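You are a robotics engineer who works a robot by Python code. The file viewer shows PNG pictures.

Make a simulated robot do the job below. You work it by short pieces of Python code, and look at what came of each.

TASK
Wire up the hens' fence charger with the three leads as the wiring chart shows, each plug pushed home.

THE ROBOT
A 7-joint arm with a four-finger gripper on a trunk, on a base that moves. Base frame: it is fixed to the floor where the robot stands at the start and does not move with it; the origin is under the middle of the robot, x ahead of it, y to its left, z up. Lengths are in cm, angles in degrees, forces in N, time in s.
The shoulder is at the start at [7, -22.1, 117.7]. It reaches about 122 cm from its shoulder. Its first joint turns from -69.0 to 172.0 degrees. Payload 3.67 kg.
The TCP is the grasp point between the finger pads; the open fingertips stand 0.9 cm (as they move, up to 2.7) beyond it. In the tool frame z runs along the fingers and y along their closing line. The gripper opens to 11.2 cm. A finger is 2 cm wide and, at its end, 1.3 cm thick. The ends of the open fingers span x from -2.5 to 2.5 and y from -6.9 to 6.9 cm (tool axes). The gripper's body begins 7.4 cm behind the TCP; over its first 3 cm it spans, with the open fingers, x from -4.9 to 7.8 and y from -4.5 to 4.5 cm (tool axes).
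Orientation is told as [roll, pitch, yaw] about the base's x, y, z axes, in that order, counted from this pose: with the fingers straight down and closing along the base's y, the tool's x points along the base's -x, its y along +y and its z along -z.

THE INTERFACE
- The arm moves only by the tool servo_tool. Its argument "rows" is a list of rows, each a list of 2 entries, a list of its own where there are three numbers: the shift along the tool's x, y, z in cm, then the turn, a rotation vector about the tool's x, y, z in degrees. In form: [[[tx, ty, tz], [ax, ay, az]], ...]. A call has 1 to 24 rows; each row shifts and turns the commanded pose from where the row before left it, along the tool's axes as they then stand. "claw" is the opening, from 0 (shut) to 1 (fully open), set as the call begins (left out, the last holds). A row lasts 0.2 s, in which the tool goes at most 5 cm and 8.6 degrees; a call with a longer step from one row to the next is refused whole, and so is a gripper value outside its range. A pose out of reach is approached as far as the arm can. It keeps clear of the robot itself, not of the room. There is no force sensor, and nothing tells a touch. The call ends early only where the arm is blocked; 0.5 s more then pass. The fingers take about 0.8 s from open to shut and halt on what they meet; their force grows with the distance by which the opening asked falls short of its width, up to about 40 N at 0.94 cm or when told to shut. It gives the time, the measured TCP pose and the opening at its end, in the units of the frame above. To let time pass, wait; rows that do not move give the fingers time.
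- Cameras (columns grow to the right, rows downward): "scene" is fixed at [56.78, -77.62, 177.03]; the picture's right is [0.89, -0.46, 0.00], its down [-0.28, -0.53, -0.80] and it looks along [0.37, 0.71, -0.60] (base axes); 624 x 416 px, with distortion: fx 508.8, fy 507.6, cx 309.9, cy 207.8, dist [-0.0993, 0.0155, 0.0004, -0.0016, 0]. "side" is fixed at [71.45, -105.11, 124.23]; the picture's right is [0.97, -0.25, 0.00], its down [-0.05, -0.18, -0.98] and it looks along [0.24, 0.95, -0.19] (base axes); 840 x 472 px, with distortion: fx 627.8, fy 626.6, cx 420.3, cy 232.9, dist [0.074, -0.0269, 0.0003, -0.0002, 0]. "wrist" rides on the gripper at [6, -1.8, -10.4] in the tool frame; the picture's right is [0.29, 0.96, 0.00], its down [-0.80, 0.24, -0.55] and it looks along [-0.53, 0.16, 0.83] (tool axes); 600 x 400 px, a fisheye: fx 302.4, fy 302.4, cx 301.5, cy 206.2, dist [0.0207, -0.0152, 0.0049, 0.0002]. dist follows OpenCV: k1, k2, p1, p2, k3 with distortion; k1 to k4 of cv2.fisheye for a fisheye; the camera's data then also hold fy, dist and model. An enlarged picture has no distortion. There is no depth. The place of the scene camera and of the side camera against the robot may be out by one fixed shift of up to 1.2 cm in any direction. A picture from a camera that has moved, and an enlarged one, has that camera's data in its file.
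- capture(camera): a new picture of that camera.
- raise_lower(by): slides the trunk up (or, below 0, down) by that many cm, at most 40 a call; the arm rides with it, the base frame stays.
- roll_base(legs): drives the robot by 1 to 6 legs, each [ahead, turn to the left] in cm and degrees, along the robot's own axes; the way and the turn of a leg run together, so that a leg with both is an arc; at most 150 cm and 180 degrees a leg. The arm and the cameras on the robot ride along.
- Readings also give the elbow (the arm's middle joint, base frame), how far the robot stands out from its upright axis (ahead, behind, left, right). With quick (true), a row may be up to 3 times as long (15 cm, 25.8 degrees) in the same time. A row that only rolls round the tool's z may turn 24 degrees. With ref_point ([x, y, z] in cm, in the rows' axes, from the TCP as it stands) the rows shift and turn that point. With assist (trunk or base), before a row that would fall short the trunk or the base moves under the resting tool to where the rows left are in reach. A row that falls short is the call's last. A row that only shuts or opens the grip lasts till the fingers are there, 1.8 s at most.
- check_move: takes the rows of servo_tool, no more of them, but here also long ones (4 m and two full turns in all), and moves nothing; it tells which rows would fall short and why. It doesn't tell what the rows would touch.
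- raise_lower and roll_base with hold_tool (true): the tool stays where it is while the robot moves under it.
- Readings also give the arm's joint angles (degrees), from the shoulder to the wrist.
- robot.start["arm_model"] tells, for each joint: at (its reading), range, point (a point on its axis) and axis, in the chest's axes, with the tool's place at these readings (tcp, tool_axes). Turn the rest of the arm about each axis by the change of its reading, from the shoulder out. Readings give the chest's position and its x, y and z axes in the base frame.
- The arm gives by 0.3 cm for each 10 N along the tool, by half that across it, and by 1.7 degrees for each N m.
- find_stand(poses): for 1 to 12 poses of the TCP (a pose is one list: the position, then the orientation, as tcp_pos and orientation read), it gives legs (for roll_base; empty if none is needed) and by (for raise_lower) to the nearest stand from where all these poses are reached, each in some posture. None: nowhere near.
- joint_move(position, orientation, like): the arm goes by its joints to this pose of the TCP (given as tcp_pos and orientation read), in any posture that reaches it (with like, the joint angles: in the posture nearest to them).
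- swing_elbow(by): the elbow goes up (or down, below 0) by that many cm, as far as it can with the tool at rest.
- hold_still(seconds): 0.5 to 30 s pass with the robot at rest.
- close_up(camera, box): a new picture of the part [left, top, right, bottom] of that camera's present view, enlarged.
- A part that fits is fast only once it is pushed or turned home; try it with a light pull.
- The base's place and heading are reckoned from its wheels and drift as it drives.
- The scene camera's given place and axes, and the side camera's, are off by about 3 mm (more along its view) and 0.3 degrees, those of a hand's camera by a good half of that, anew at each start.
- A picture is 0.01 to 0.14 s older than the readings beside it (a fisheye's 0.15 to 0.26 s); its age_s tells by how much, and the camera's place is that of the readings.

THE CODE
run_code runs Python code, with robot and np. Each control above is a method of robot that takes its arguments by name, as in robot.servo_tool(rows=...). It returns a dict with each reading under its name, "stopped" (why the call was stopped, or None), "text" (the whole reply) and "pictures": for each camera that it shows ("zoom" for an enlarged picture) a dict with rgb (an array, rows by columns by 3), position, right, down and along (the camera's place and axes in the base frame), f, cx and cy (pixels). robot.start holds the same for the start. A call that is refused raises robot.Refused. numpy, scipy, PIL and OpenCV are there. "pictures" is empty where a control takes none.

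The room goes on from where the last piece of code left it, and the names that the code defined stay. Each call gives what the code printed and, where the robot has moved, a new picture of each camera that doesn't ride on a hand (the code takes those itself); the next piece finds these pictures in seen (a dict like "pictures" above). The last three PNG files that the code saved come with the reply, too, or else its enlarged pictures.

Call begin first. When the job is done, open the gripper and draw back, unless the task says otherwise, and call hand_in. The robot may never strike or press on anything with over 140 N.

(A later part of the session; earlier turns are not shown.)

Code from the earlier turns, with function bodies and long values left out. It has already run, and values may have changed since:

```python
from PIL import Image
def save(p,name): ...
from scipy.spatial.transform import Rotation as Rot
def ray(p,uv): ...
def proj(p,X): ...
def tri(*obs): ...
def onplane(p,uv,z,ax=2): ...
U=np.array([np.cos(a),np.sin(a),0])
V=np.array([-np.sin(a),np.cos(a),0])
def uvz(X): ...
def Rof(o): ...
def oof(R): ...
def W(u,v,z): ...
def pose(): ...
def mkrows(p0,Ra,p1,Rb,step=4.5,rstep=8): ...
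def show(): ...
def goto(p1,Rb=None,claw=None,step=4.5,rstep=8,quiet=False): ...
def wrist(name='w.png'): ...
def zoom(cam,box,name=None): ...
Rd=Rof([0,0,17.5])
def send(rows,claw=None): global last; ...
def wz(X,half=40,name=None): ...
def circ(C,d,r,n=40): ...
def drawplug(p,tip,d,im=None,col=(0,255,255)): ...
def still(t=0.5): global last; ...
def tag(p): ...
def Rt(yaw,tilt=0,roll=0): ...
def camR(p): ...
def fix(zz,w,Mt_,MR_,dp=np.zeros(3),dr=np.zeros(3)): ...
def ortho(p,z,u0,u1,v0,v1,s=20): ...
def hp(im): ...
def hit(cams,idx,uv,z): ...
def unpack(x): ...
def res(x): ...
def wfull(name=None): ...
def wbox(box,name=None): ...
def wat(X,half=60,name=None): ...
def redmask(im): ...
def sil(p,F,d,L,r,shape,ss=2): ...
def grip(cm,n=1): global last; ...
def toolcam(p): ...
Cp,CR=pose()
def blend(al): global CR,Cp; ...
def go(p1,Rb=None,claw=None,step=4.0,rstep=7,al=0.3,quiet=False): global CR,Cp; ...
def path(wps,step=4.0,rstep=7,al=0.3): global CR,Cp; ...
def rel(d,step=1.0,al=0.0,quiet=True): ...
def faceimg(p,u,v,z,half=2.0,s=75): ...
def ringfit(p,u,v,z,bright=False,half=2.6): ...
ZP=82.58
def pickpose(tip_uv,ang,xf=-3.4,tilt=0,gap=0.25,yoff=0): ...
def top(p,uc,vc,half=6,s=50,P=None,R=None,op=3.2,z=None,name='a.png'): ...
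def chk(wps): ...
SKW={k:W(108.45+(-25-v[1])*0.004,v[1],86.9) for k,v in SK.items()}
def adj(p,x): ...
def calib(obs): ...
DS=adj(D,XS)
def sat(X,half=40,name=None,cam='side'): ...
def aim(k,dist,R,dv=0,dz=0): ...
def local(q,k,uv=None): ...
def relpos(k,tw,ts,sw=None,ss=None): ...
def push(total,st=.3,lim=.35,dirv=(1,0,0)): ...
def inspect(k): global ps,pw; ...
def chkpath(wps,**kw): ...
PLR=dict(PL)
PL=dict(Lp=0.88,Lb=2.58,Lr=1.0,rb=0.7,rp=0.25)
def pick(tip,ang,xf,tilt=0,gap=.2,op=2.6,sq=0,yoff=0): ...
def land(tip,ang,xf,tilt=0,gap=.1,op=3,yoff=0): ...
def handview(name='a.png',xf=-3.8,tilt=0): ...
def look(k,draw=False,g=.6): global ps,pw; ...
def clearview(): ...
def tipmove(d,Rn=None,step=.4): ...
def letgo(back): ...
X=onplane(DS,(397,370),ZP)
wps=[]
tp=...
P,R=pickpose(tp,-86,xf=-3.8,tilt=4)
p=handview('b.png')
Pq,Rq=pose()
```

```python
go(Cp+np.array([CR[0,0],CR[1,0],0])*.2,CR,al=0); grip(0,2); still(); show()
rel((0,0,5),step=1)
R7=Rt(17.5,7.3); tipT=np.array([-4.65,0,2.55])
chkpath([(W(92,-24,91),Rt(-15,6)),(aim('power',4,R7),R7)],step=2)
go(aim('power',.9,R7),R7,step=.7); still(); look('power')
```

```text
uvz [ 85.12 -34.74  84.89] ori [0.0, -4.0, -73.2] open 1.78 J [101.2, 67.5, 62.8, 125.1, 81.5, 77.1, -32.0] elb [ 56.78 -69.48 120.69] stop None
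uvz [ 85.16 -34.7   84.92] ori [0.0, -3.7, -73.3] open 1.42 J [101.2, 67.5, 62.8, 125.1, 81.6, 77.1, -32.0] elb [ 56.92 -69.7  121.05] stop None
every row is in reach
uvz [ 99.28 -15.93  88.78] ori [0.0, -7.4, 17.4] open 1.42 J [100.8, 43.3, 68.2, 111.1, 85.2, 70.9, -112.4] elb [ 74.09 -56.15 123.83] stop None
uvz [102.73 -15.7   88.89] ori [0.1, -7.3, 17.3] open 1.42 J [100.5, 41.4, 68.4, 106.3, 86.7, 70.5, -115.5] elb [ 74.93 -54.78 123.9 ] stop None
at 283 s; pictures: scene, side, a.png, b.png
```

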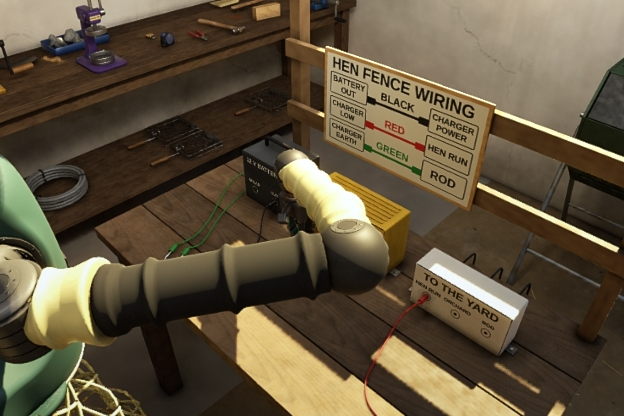

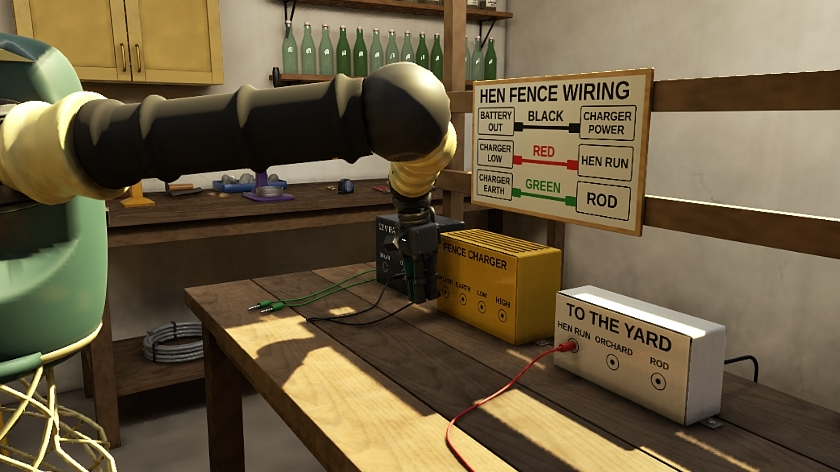

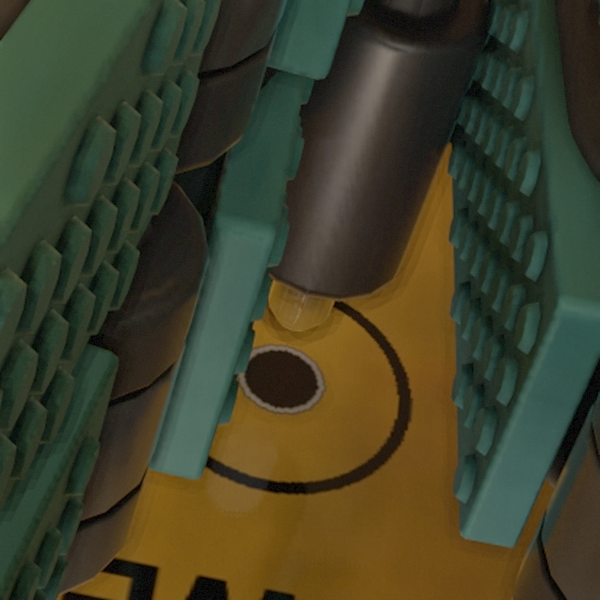

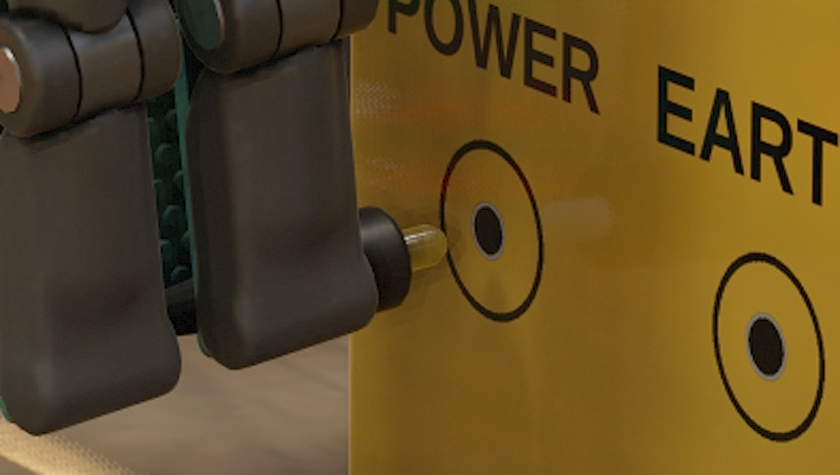

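```python
d=relpos('power',(298,321),(443,245),(282,379),(488,231))
rel((-d[0]-.25,-d[1],-d[2]),step=.3); still(); look('power')
```

```text
tip-socket [-0.72 -0.02 -0.07] [0.01, 0.01]
at 284 s; pictures: scene, side, a.png, b.png
```

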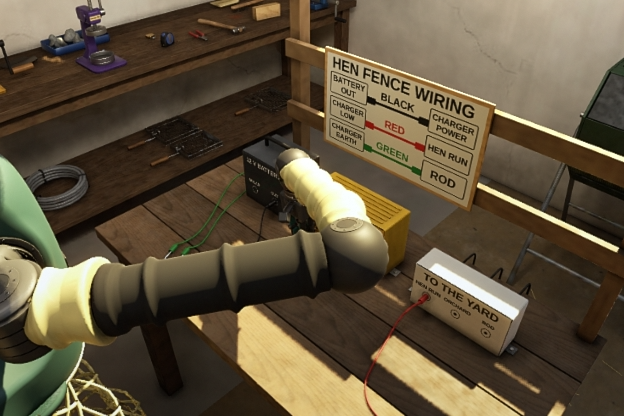

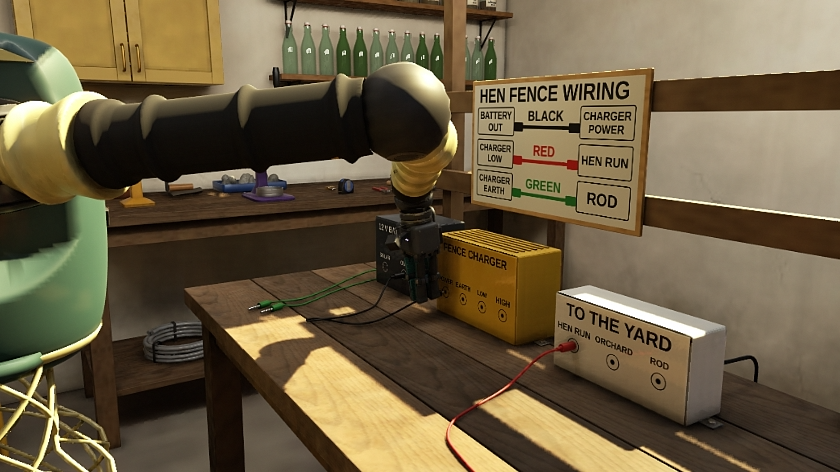

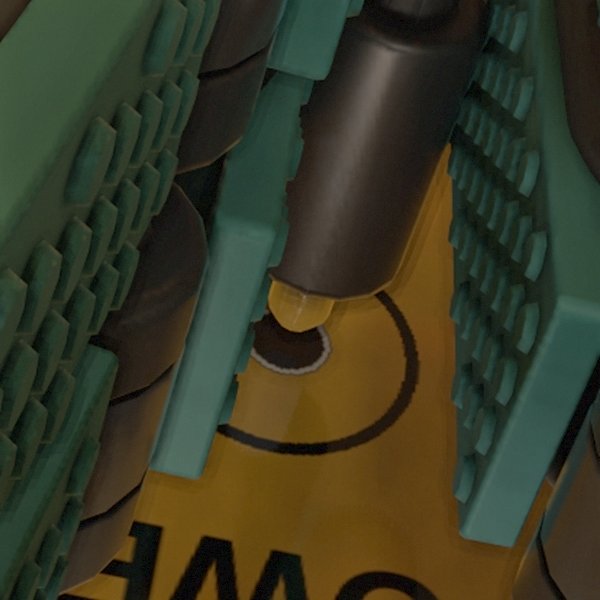

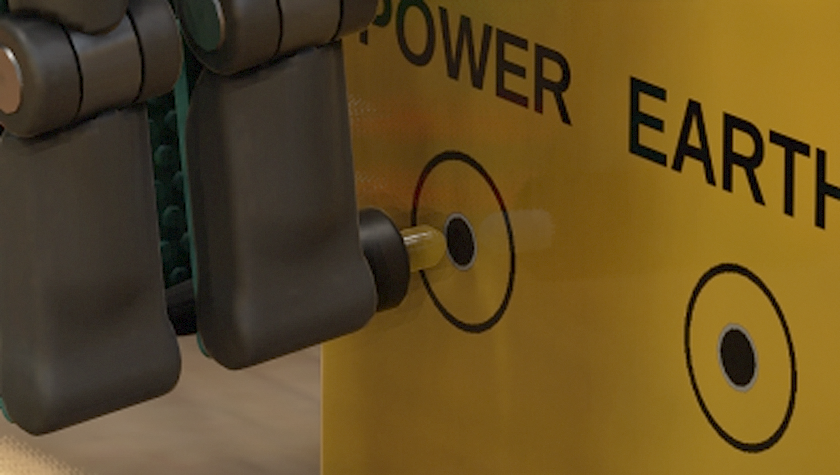

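```python
d=relpos('power',(298,321),(442,246),(290,342),(460,242))
rel((0,-d[1],-d[2]))
push(2.0,st=.2,lim=.75); still(); show(); look('power'); clearview()
```

```text
tip-socket [-0.28  0.01 -0.01] [0.0, 0.0]
[103.29 -15.68  88.93] lag [ 0.1   0.06 -0.07] [0.1, -7.4, 17.3] 1.42
[103.49 -15.68  88.93] lag [ 0.03 -0.07  0.04] [0.0, -7.3, 17.3] 1.42
[103.69 -15.68  88.93] lag [ 0.12 -0.02  0.01] [0.1, -7.1, 17.4] 1.42
[103.89 -15.68  88.93] lag [0.21 0.06 0.03] [0.1, -7.3, 17.3] 1.42
[104.09 -15.68  88.93] lag [0.3  0.   0.07] [0.0, -7.0, 17.4] 1.42
[104.29 -15.68  88.93] lag [0.36 0.03 0.04] [-0.1, -7.0, 17.4] 1.42
[104.49 -15.68  88.93] lag [ 0.37 -0.07  0.02] [-0.1, -7.0, 17.3] 1.42
[104.69 -15.68  88.93] lag [0.45 0.09 0.03] [-0.1, -7.0, 17.4] 1.42
[104.89 -15.68  88.93] lag [0.63 0.09 0.01] [0.0, -6.8, 17.2] 1.42
[105.09 -15.68  88.93] lag [ 0.81  0.09 -0.01] [0.0, -6.4, 17.4] 1.42
uvz [104.37 -15.76  88.99] ori [0.0, -6.4, 17.3] open 1.42 J [100.2, 39.9, 68.5, 102.8, 88.8, 70.8, -118.1] elb [ 75.7  -53.67 124.02] stop None
at 290 s; pictures: scene, side, a.png, b.png, c.png
```

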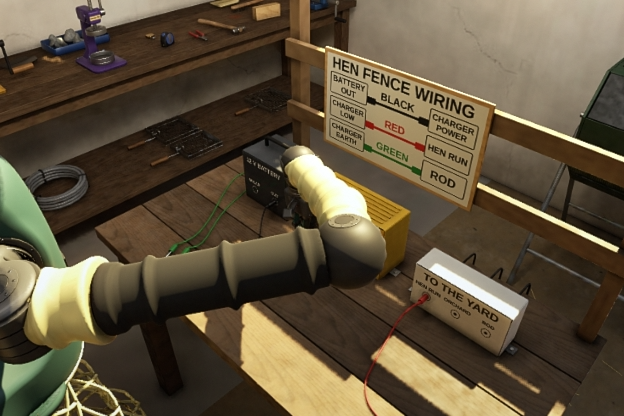

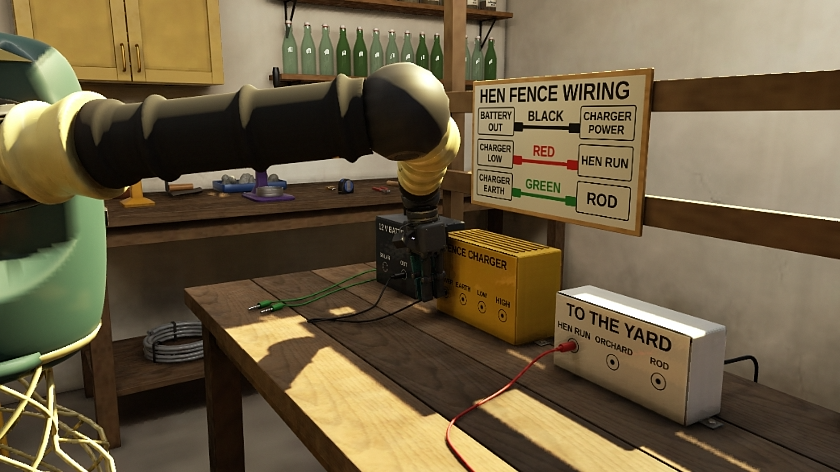

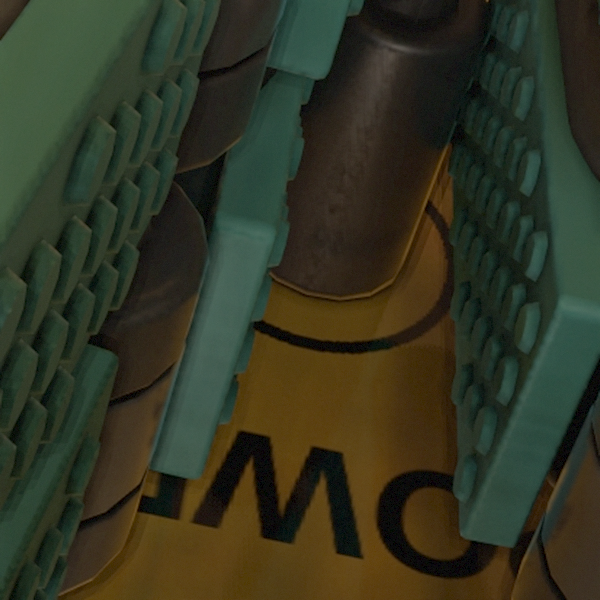

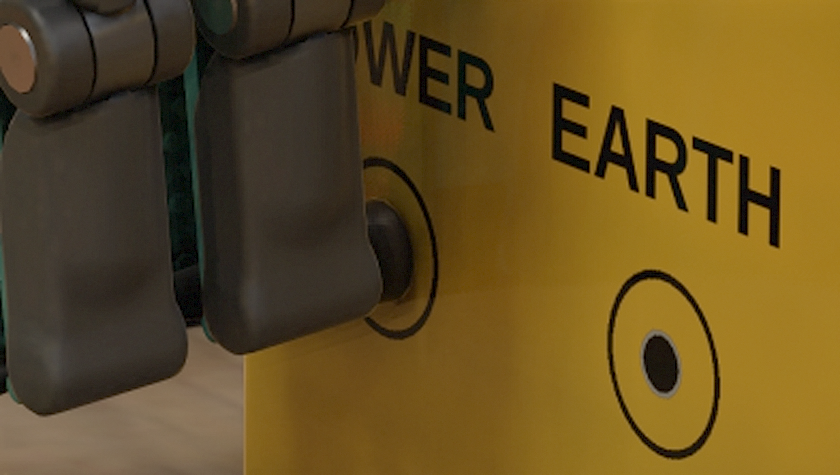

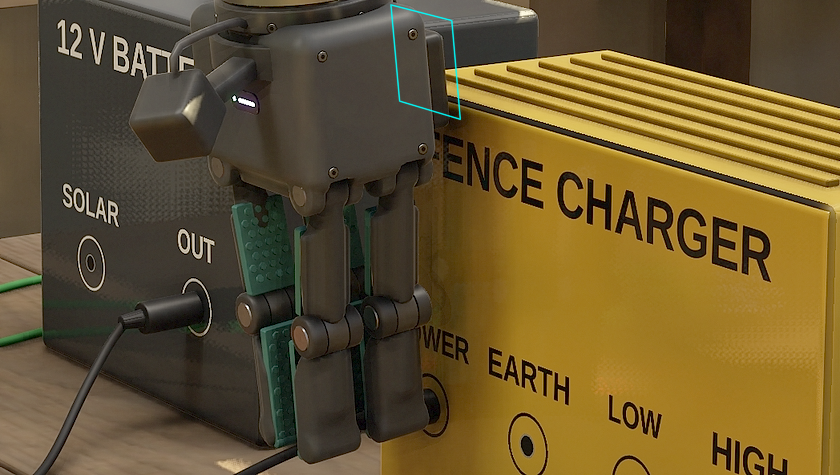

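```python
letgo(.68)
inspect('power')
chkpath([(W(92,-40,100),Rd),(W(80,-68,98),Rt(0))]); grip(11.2); still(); w=wfull('w.png')
```

```text
uvz [104.33 -15.75  88.93] ori [0.0, -7.3, 17.3] open 1.42 J [100.7, 40.3, 68.7, 103.7, 88.1, 70.9, -117.4] elb [ 75.67 -54.2  123.51] stop None
uvz [ 99.37 -15.79  94.9 ] ori [0.1, -7.4, 17.3] open 7.96 J [105.4, 43.9, 70.2, 111.7, 90.2, 74.6, -113.8] elb [ 72.84 -56.5  126.79] stop None
every row is in reach
uvz [ 80.06 -68.46  97.83] ori [0.0, -0.1, 0.3] open 7.96 J [119.1, 96.3, 66.9, 109.3, 88.5, 96.5, -149.9] elb [ 32.77 -74.29 115.04] stop None
at 302 s; pictures: scene, side, a.png, b.png, w.png
```

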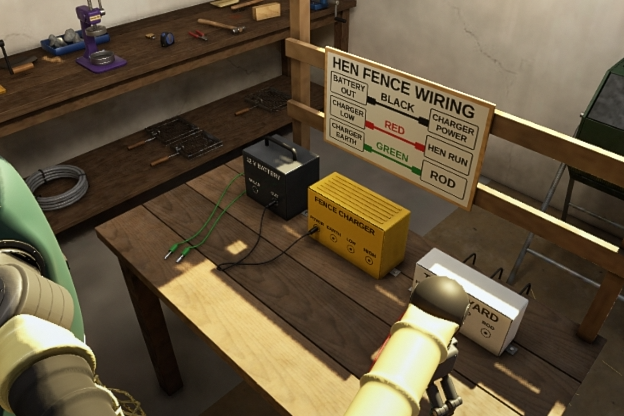

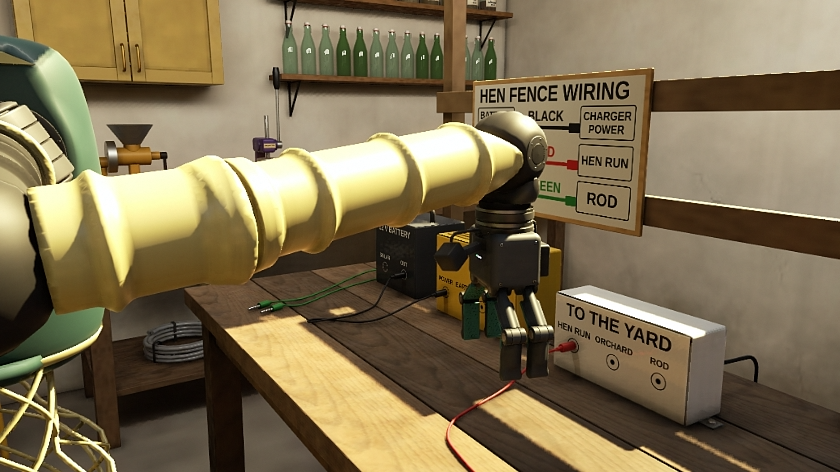

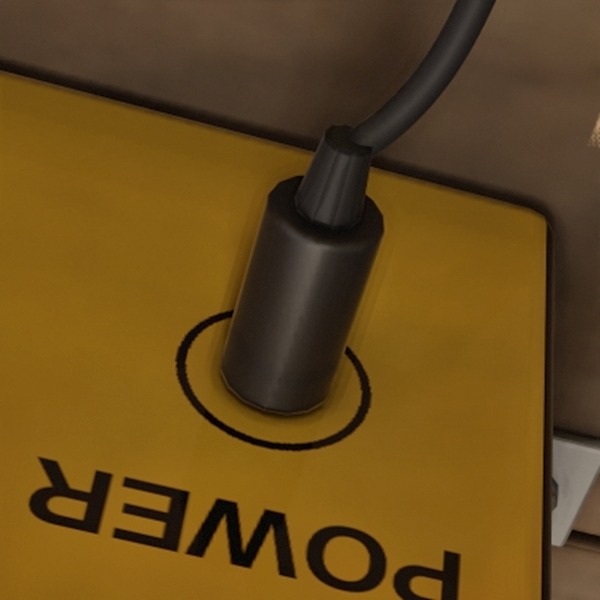

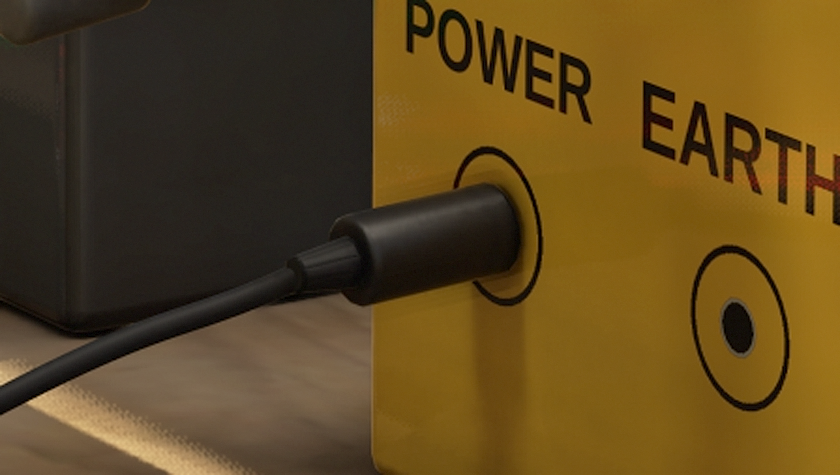

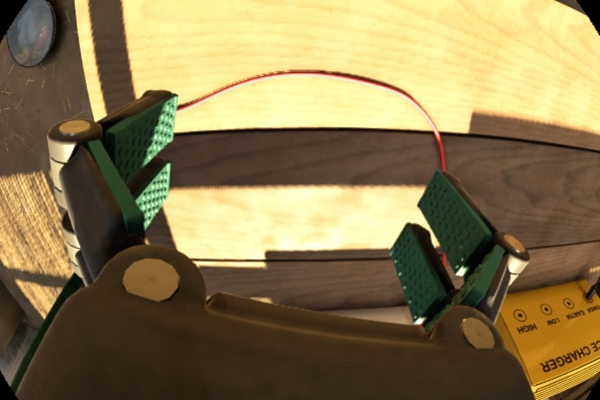

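```python
print(uvz(onplane(w,(180,108),82.3)))
chkpath([(W(80,-76,92),Rt(-40))]); still(); w=wfull('w.png')
p=wbox([170,40,420,290],'b.png'); top(p,82,-79);
```

```text
[ 80.04 -78.94  82.3 ]
every row is in reach
uvz [ 79.89 -75.59  92.21] ori [-0.1, 0.1, -40.2] open 11.16 J [117.7, 97.1, 63.1, 102.3, 85.9, 91.6, -117.1] elb [ 31.76 -74.55 114.43] stop None
at 305 s; pictures: scene, side, w.png, b.png, a.png
```

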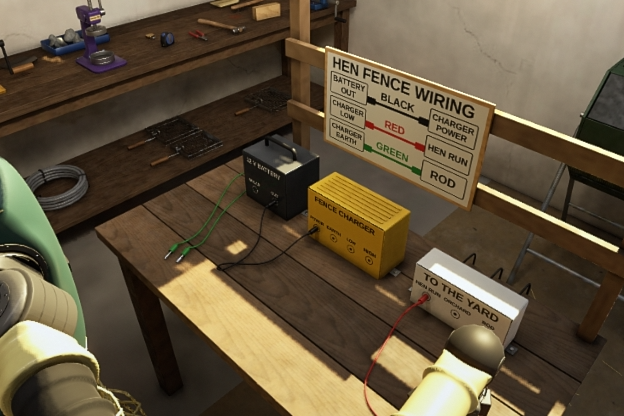

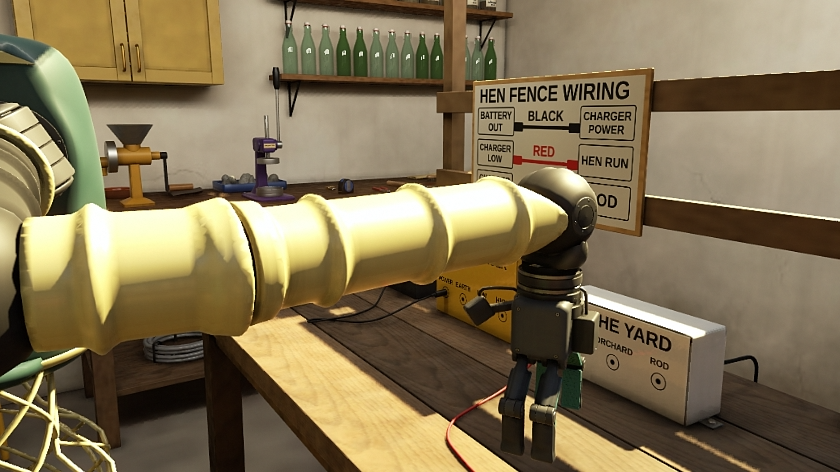

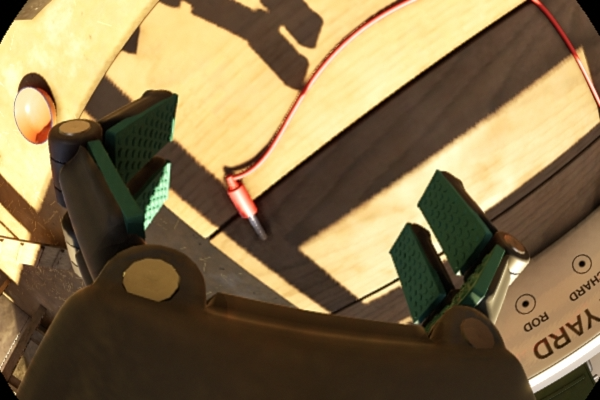

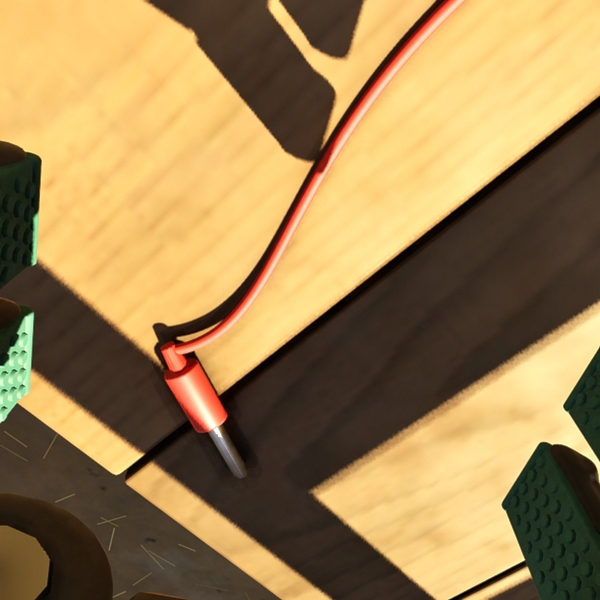

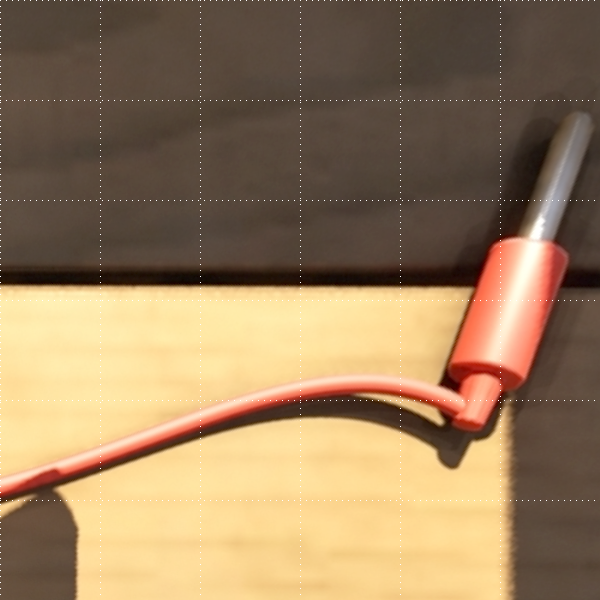

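```python
PLK=dict(PL); PL=dict(PLR)
P,R=pickpose((85.74,-84.64),-20.1,xf=1.1,gap=.25)
if chk([(P+[0,0,4],R),(P,R)]):
    go(P+[0,0,4],R,claw=6); still()
    p=wbox([190,30,400,240],'b.png'); top(p,83,-84,P=P,R=R,op=2.6)
```

```text
every row is in reach
uvz [ 84.   -84.04  89.02] ori [0.1, -0.4, -2.8] open 5.94 J [116.6, 91.5, 59.0, 88.2, 88.2, 85.0, -163.6] elb [ 36.46 -74.53 116.52] stop None
at 307 s; pictures: scene, side, b.png, a.png
```

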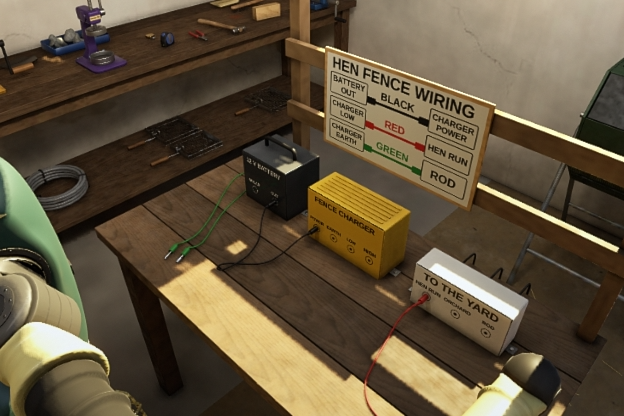

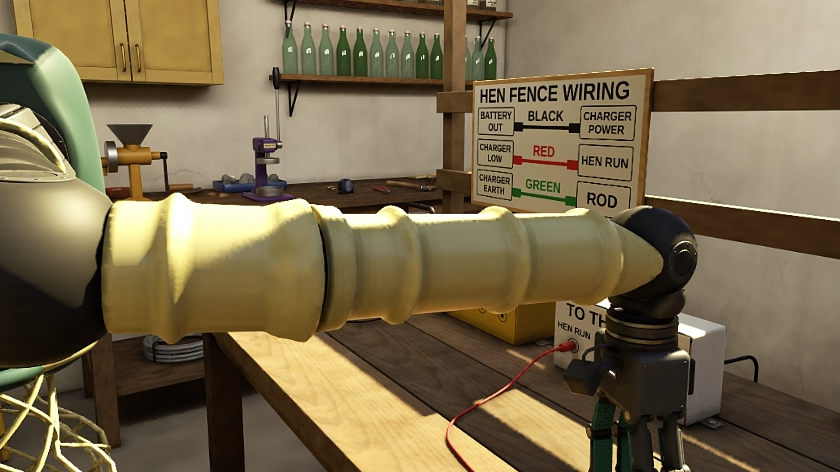

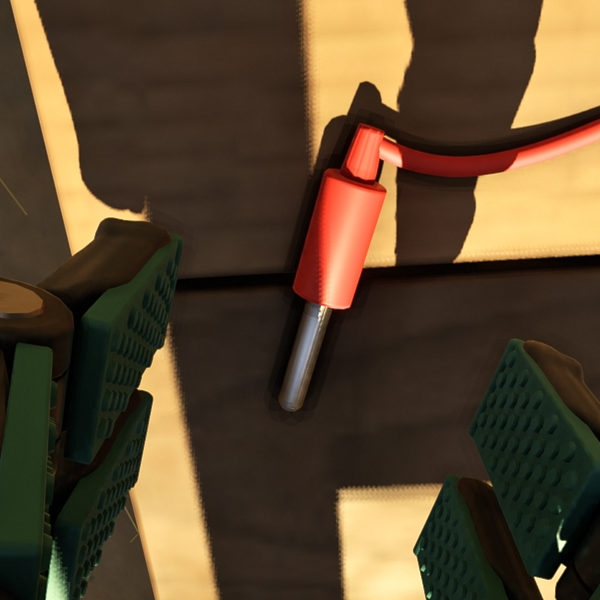

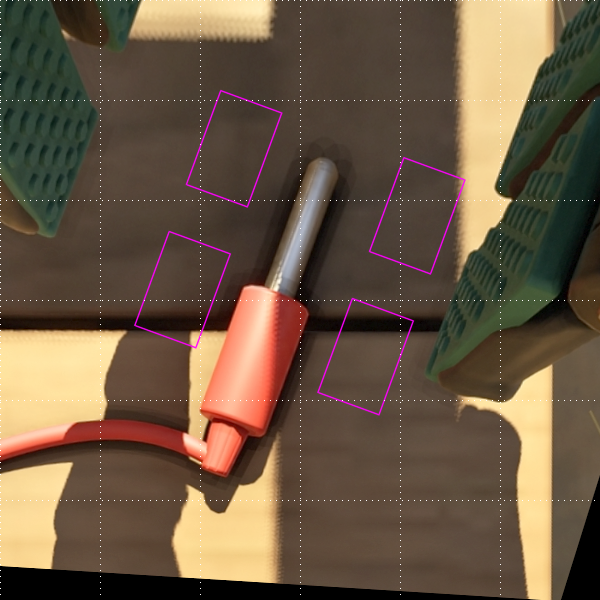

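```python
pick((85.8,-84.5),-19.5,0.9,sq=.6,op=2.8,gap=.25)
rel((0,0,5),step=1.5)
chkpath([(W(78,-72,104),Rt(-5)),(W(76,-55,111),Rt(0,10)),(W(77,-38,107),Rt(10,5)),(W(84,-31,98),Rd),(W(94,-30,90),Rd),(W(100,-30,87),Rd)],step=2.2)
still(); wrist('w.png'); zoom('side',[380,270,620,440],'b.png');
```

```text
uvz [ 83.75 -83.72  87.39] ori [0.2, -0.1, -2.3] open 2.76 J [115.8, 91.5, 57.9, 88.2, 88.4, 83.4, -164.0] elb [ 36.38 -74.74 116.18] stop None
uvz [ 83.86 -83.74  84.88] ori [0.2, -0.1, -2.3] open 2.76 J [114.4, 90.8, 56.0, 87.5, 89.0, 80.3, -164.0] elb [ 37.11 -74.66 116.52] stop None
uvz [ 83.83 -83.78  84.92] ori [-0.1, -0.2, -2.1] open 1.4 J [114.5, 90.9, 56.1, 87.8, 88.5, 80.3, -164.0] elb [ 37.08 -74.73 116.6 ] stop None
every row is in reach
uvz [100.09 -29.77  86.94] ori [0.0, 0.1, 17.5] open 1.4 J [103.7, 52.3, 61.9, 105.5, 93.7, 71.5, -130.3] elb [ 67.98 -62.1  124.4 ] stop None
at 324 s; pictures: scene, side, w.png, b.png
```

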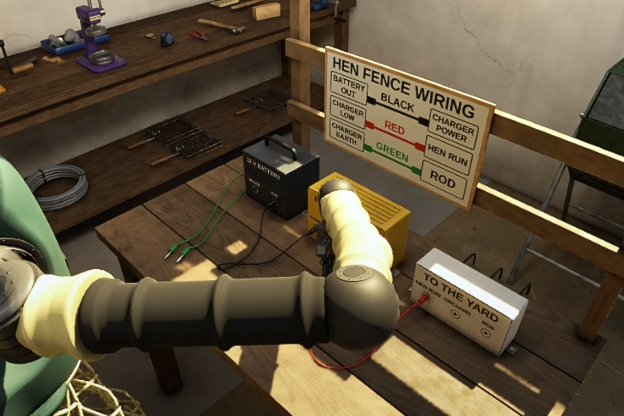

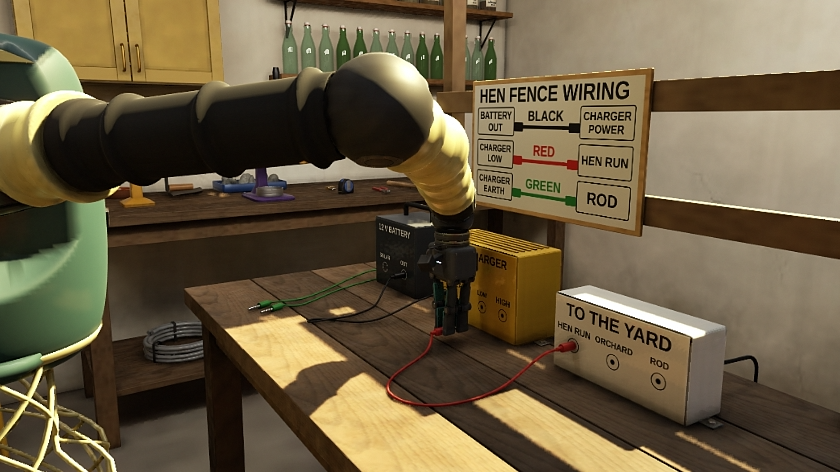

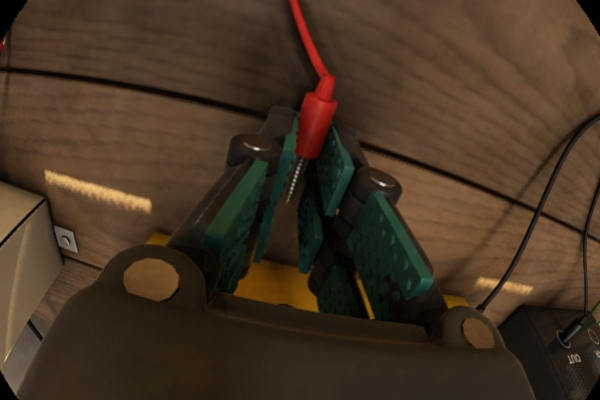

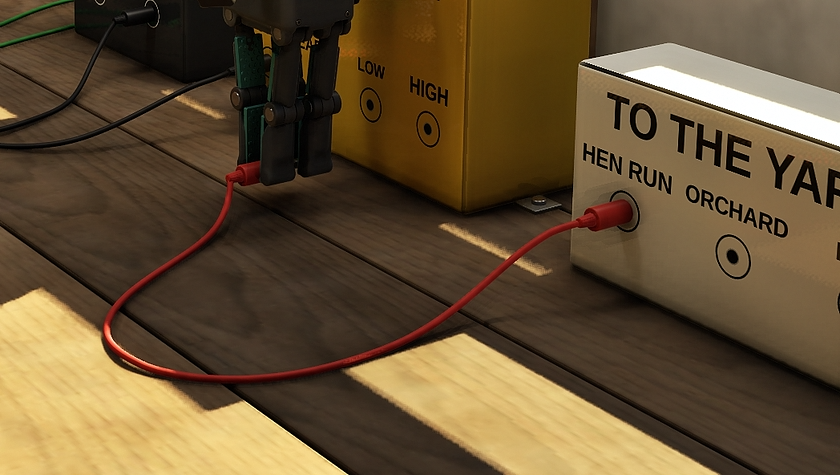

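```python
a_=24; tp=np.array([96.0,-30.0])+6.55*np.array([np.cos(np.radians(a_)),np.sin(np.radians(a_))])
P,R=pickpose(tp,a_,xf=.9,gap=.25)
chkpath([(P+[0,0,1],R)],step=1); go(P,R,step=.5,al=0)
grip(2.6); still(); rel((0,0,4),step=1); 
P,R=pickpose(tp,a_,xf=-3.8,tilt=4)
go(P+[0,0,4],R); grip(6); still(); print(tp)
p=wbox([190,70,400,280],'b.png'); top(p,98,-29,P=P,R=R,op=2.6);
```

```text
every row is in reach
uvz [100.02 -28.29  85.93] ori [0.2, 0.2, 41.4] open 1.4 J [101.8, 51.1, 63.0, 105.4, 92.7, 71.1, -152.5] elb [ 69.08 -61.17 123.49] stop None
uvz [ 99.97 -28.18  84.8 ] ori [0.1, 0.1, 41.4] open 1.4 J [101.2, 50.9, 62.6, 105.4, 92.1, 70.3, -152.2] elb [ 69.16 -61.01 123.4 ] stop None
uvz [ 95.63 -30.13  89.01] ori [0.2, -4.2, 41.8] open 2.55 J [106.2, 58.4, 62.5, 114.5, 90.1, 70.6, -150.8] elb [ 63.44 -65.35 124.04] stop None
[101.98 -27.34]
at 331 s; pictures: scene, side, b.png, a.png
```

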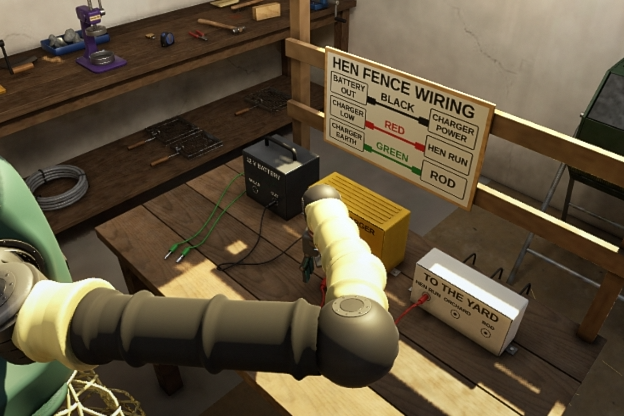

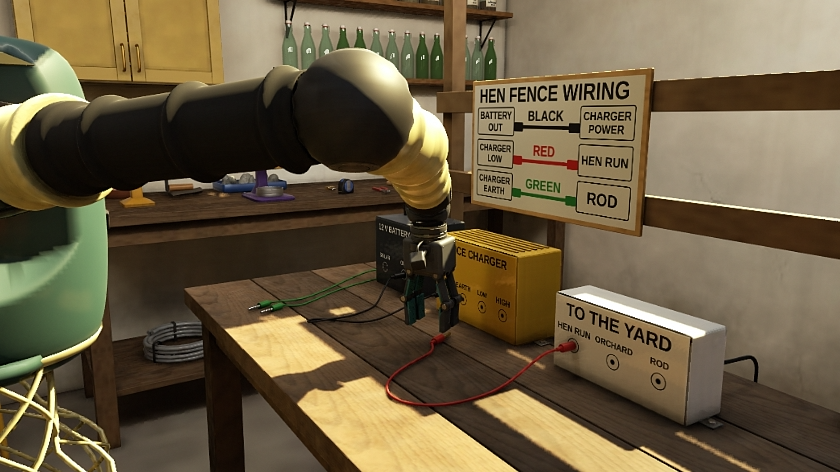

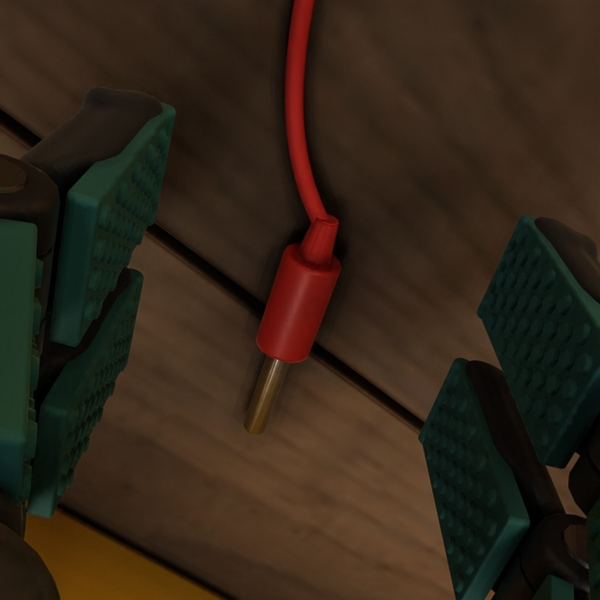

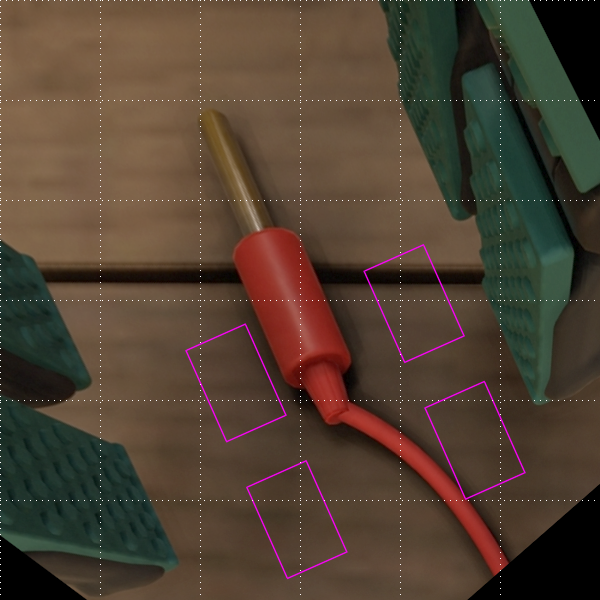

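```python
land((101.76,-27.18),23.1,-3.9,tilt=5,gap=.05,op=4.0)
grip(1.8); still()
p=handview('b.png'); Pq,Rq=pose(); top(p,98,-29,half=4,s=75,P=Pq,R=Rq,op=1.8);
```

```text
uvz [ 95.09 -29.94  86.91] ori [0.0, -5.0, 40.8] open 3.98 J [104.9, 58.5, 61.5, 115.1, 87.8, 68.3, -148.6] elb [ 63.35 -65.25 123.46] stop None
uvz [ 95.37 -29.87  84.89] ori [0.0, -5.0, 40.8] open 3.95 J [103.6, 57.9, 60.6, 114.5, 86.6, 66.7, -148.3] elb [ 64.05 -65.28 122.67] stop None
at 335 s; pictures: scene, side, b.png, a.png
```

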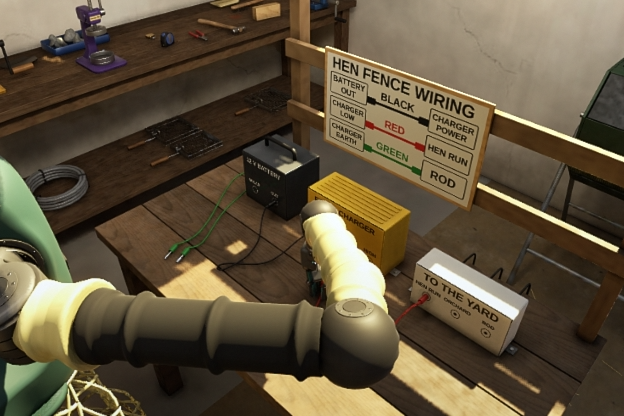

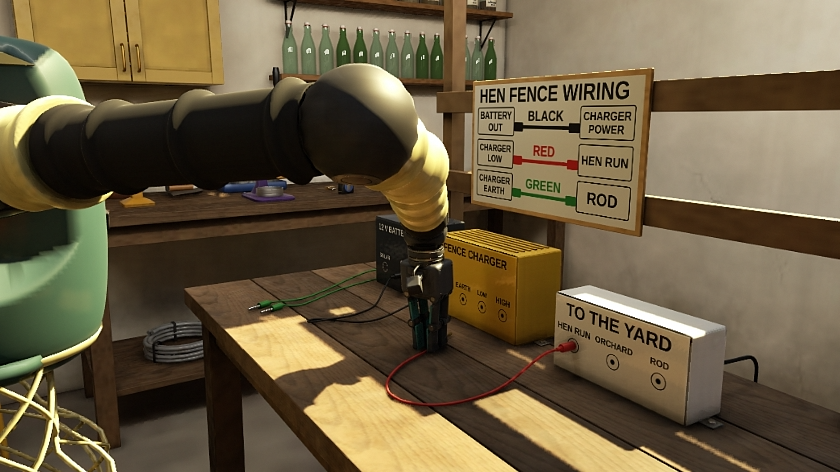

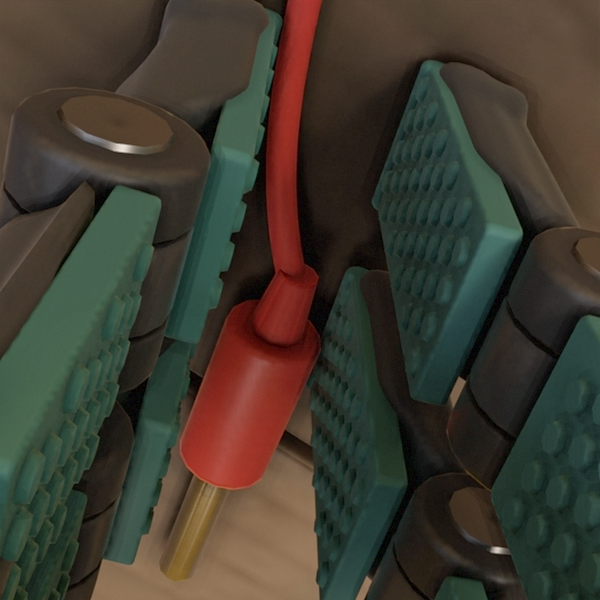

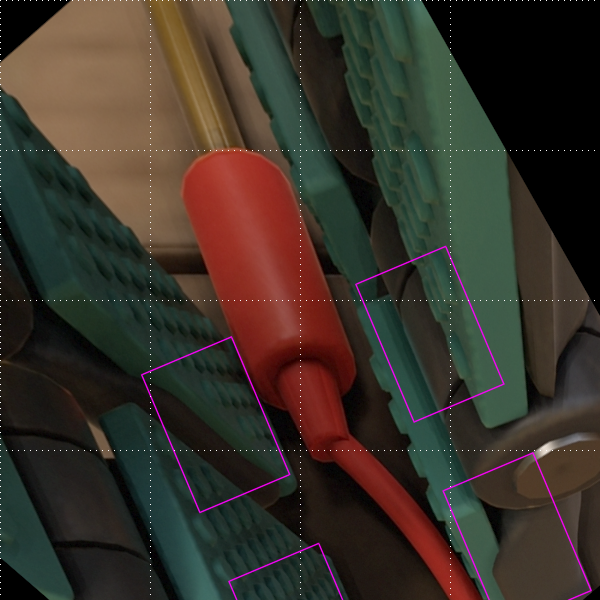

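```python
grip(0,2); still(); show()
rel((0,0,4),step=1)
t_=np.radians(5); dT=np.array([-np.cos(t_),0,np.sin(t_)]); tipT=np.array([-6.95,0,2.85])
R6=Rt(17.5,6)
go(aim('low',3,R6),R6,step=1.5); go(aim('low',1.1,R6),R6,step=.7); still()
p,R=pose(); pw=wat(p+R@(tipT-dT*2.5),65); ps=sat(p+R@(tipT-dT*2),32)
for q,n in ((pw,'a.png'),(ps,'b.png')): Image.fromarray((255*(q['rgb']/255.)**.65).astype(np.uint8)).save(n)
```

```text
uvz [ 95.32 -30.01  84.95] ori [0.1, -4.8, 40.4] open 1.41 J [103.6, 57.9, 60.6, 114.5, 86.6, 66.7, -147.8] elb [ 63.89 -65.06 122.83] stop None
uvz [ 98.43 -28.21  89.06] ori [-0.2, -6.1, 17.7] open 1.41 J [106.2, 54.4, 62.2, 112.3, 88.1, 69.8, -124.1] elb [ 66.   -63.3  124.85] stop None
uvz [100.12 -28.08  88.94] ori [-0.2, -5.8, 17.2] open 1.41 J [105.8, 53.0, 62.4, 109.5, 89.1, 69.5, -125.3] elb [ 67.33 -62.65 125.06] stop None
at 340 s; pictures: scene, side, a.png, b.png
```

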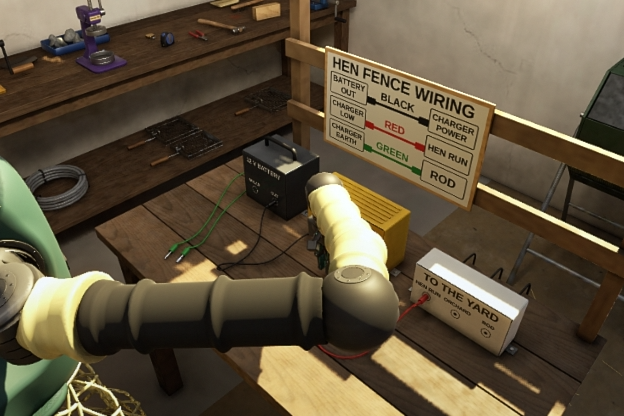

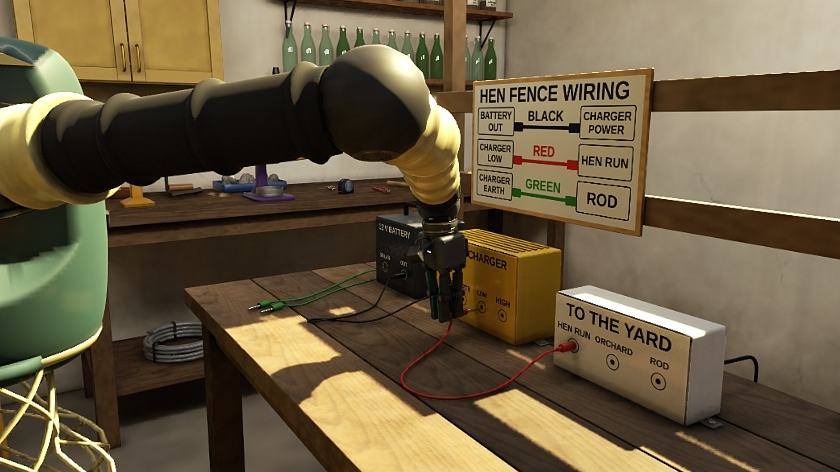

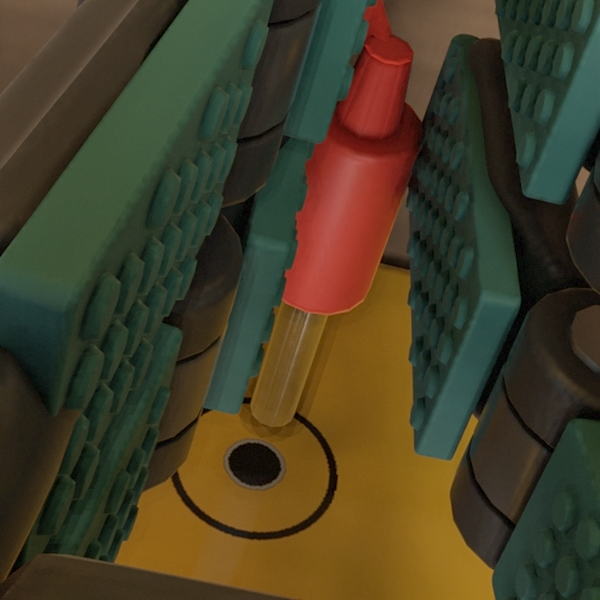

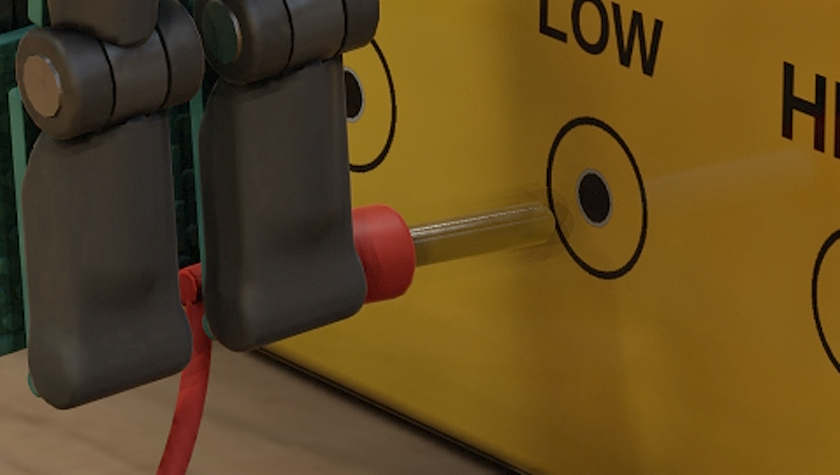

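```python
d=relpos('low',(272,416),(552,221),(255,464),(594,197))
q=proj(ps,[SKW['low'],SKW['low']-3*U,SKW['low']-3*U-[0,0,.052]]); print((q[0]-q[1])[1]/(q[0]-q[1])[0],(q[0]-q[2])[1]/(q[0]-q[2])[0])
p,R=pose(); a_=local(pw,'low',(255,464)); X=SKW['low']+W(*d)-(a_['position']-pw['position']); print(R.T@(X-p))
tipT=R.T@(X-p); tipT[1]=0
tipmove((-d[0]-.3,-d[1],-d[2]),Rot.from_rotvec(-V*1.0,degrees=True).as_matrix()@CR); still(); look('low')
```

```text
tip-socket [-0.75  0.04 -0.27] [0.02, 0.02]
-0.20001618885133518 -0.22078189339681809
[-7.27  0.12  3.14]
uvz [100.58 -28.29  89.13] ori [-0.1, -7.1, 17.3] open 1.41 J [105.9, 53.1, 62.4, 109.6, 88.1, 68.9, -125.0] elb [ 67.09 -62.46 125.13] stop None
at 342 s; pictures: scene, side, a.png, b.png
```

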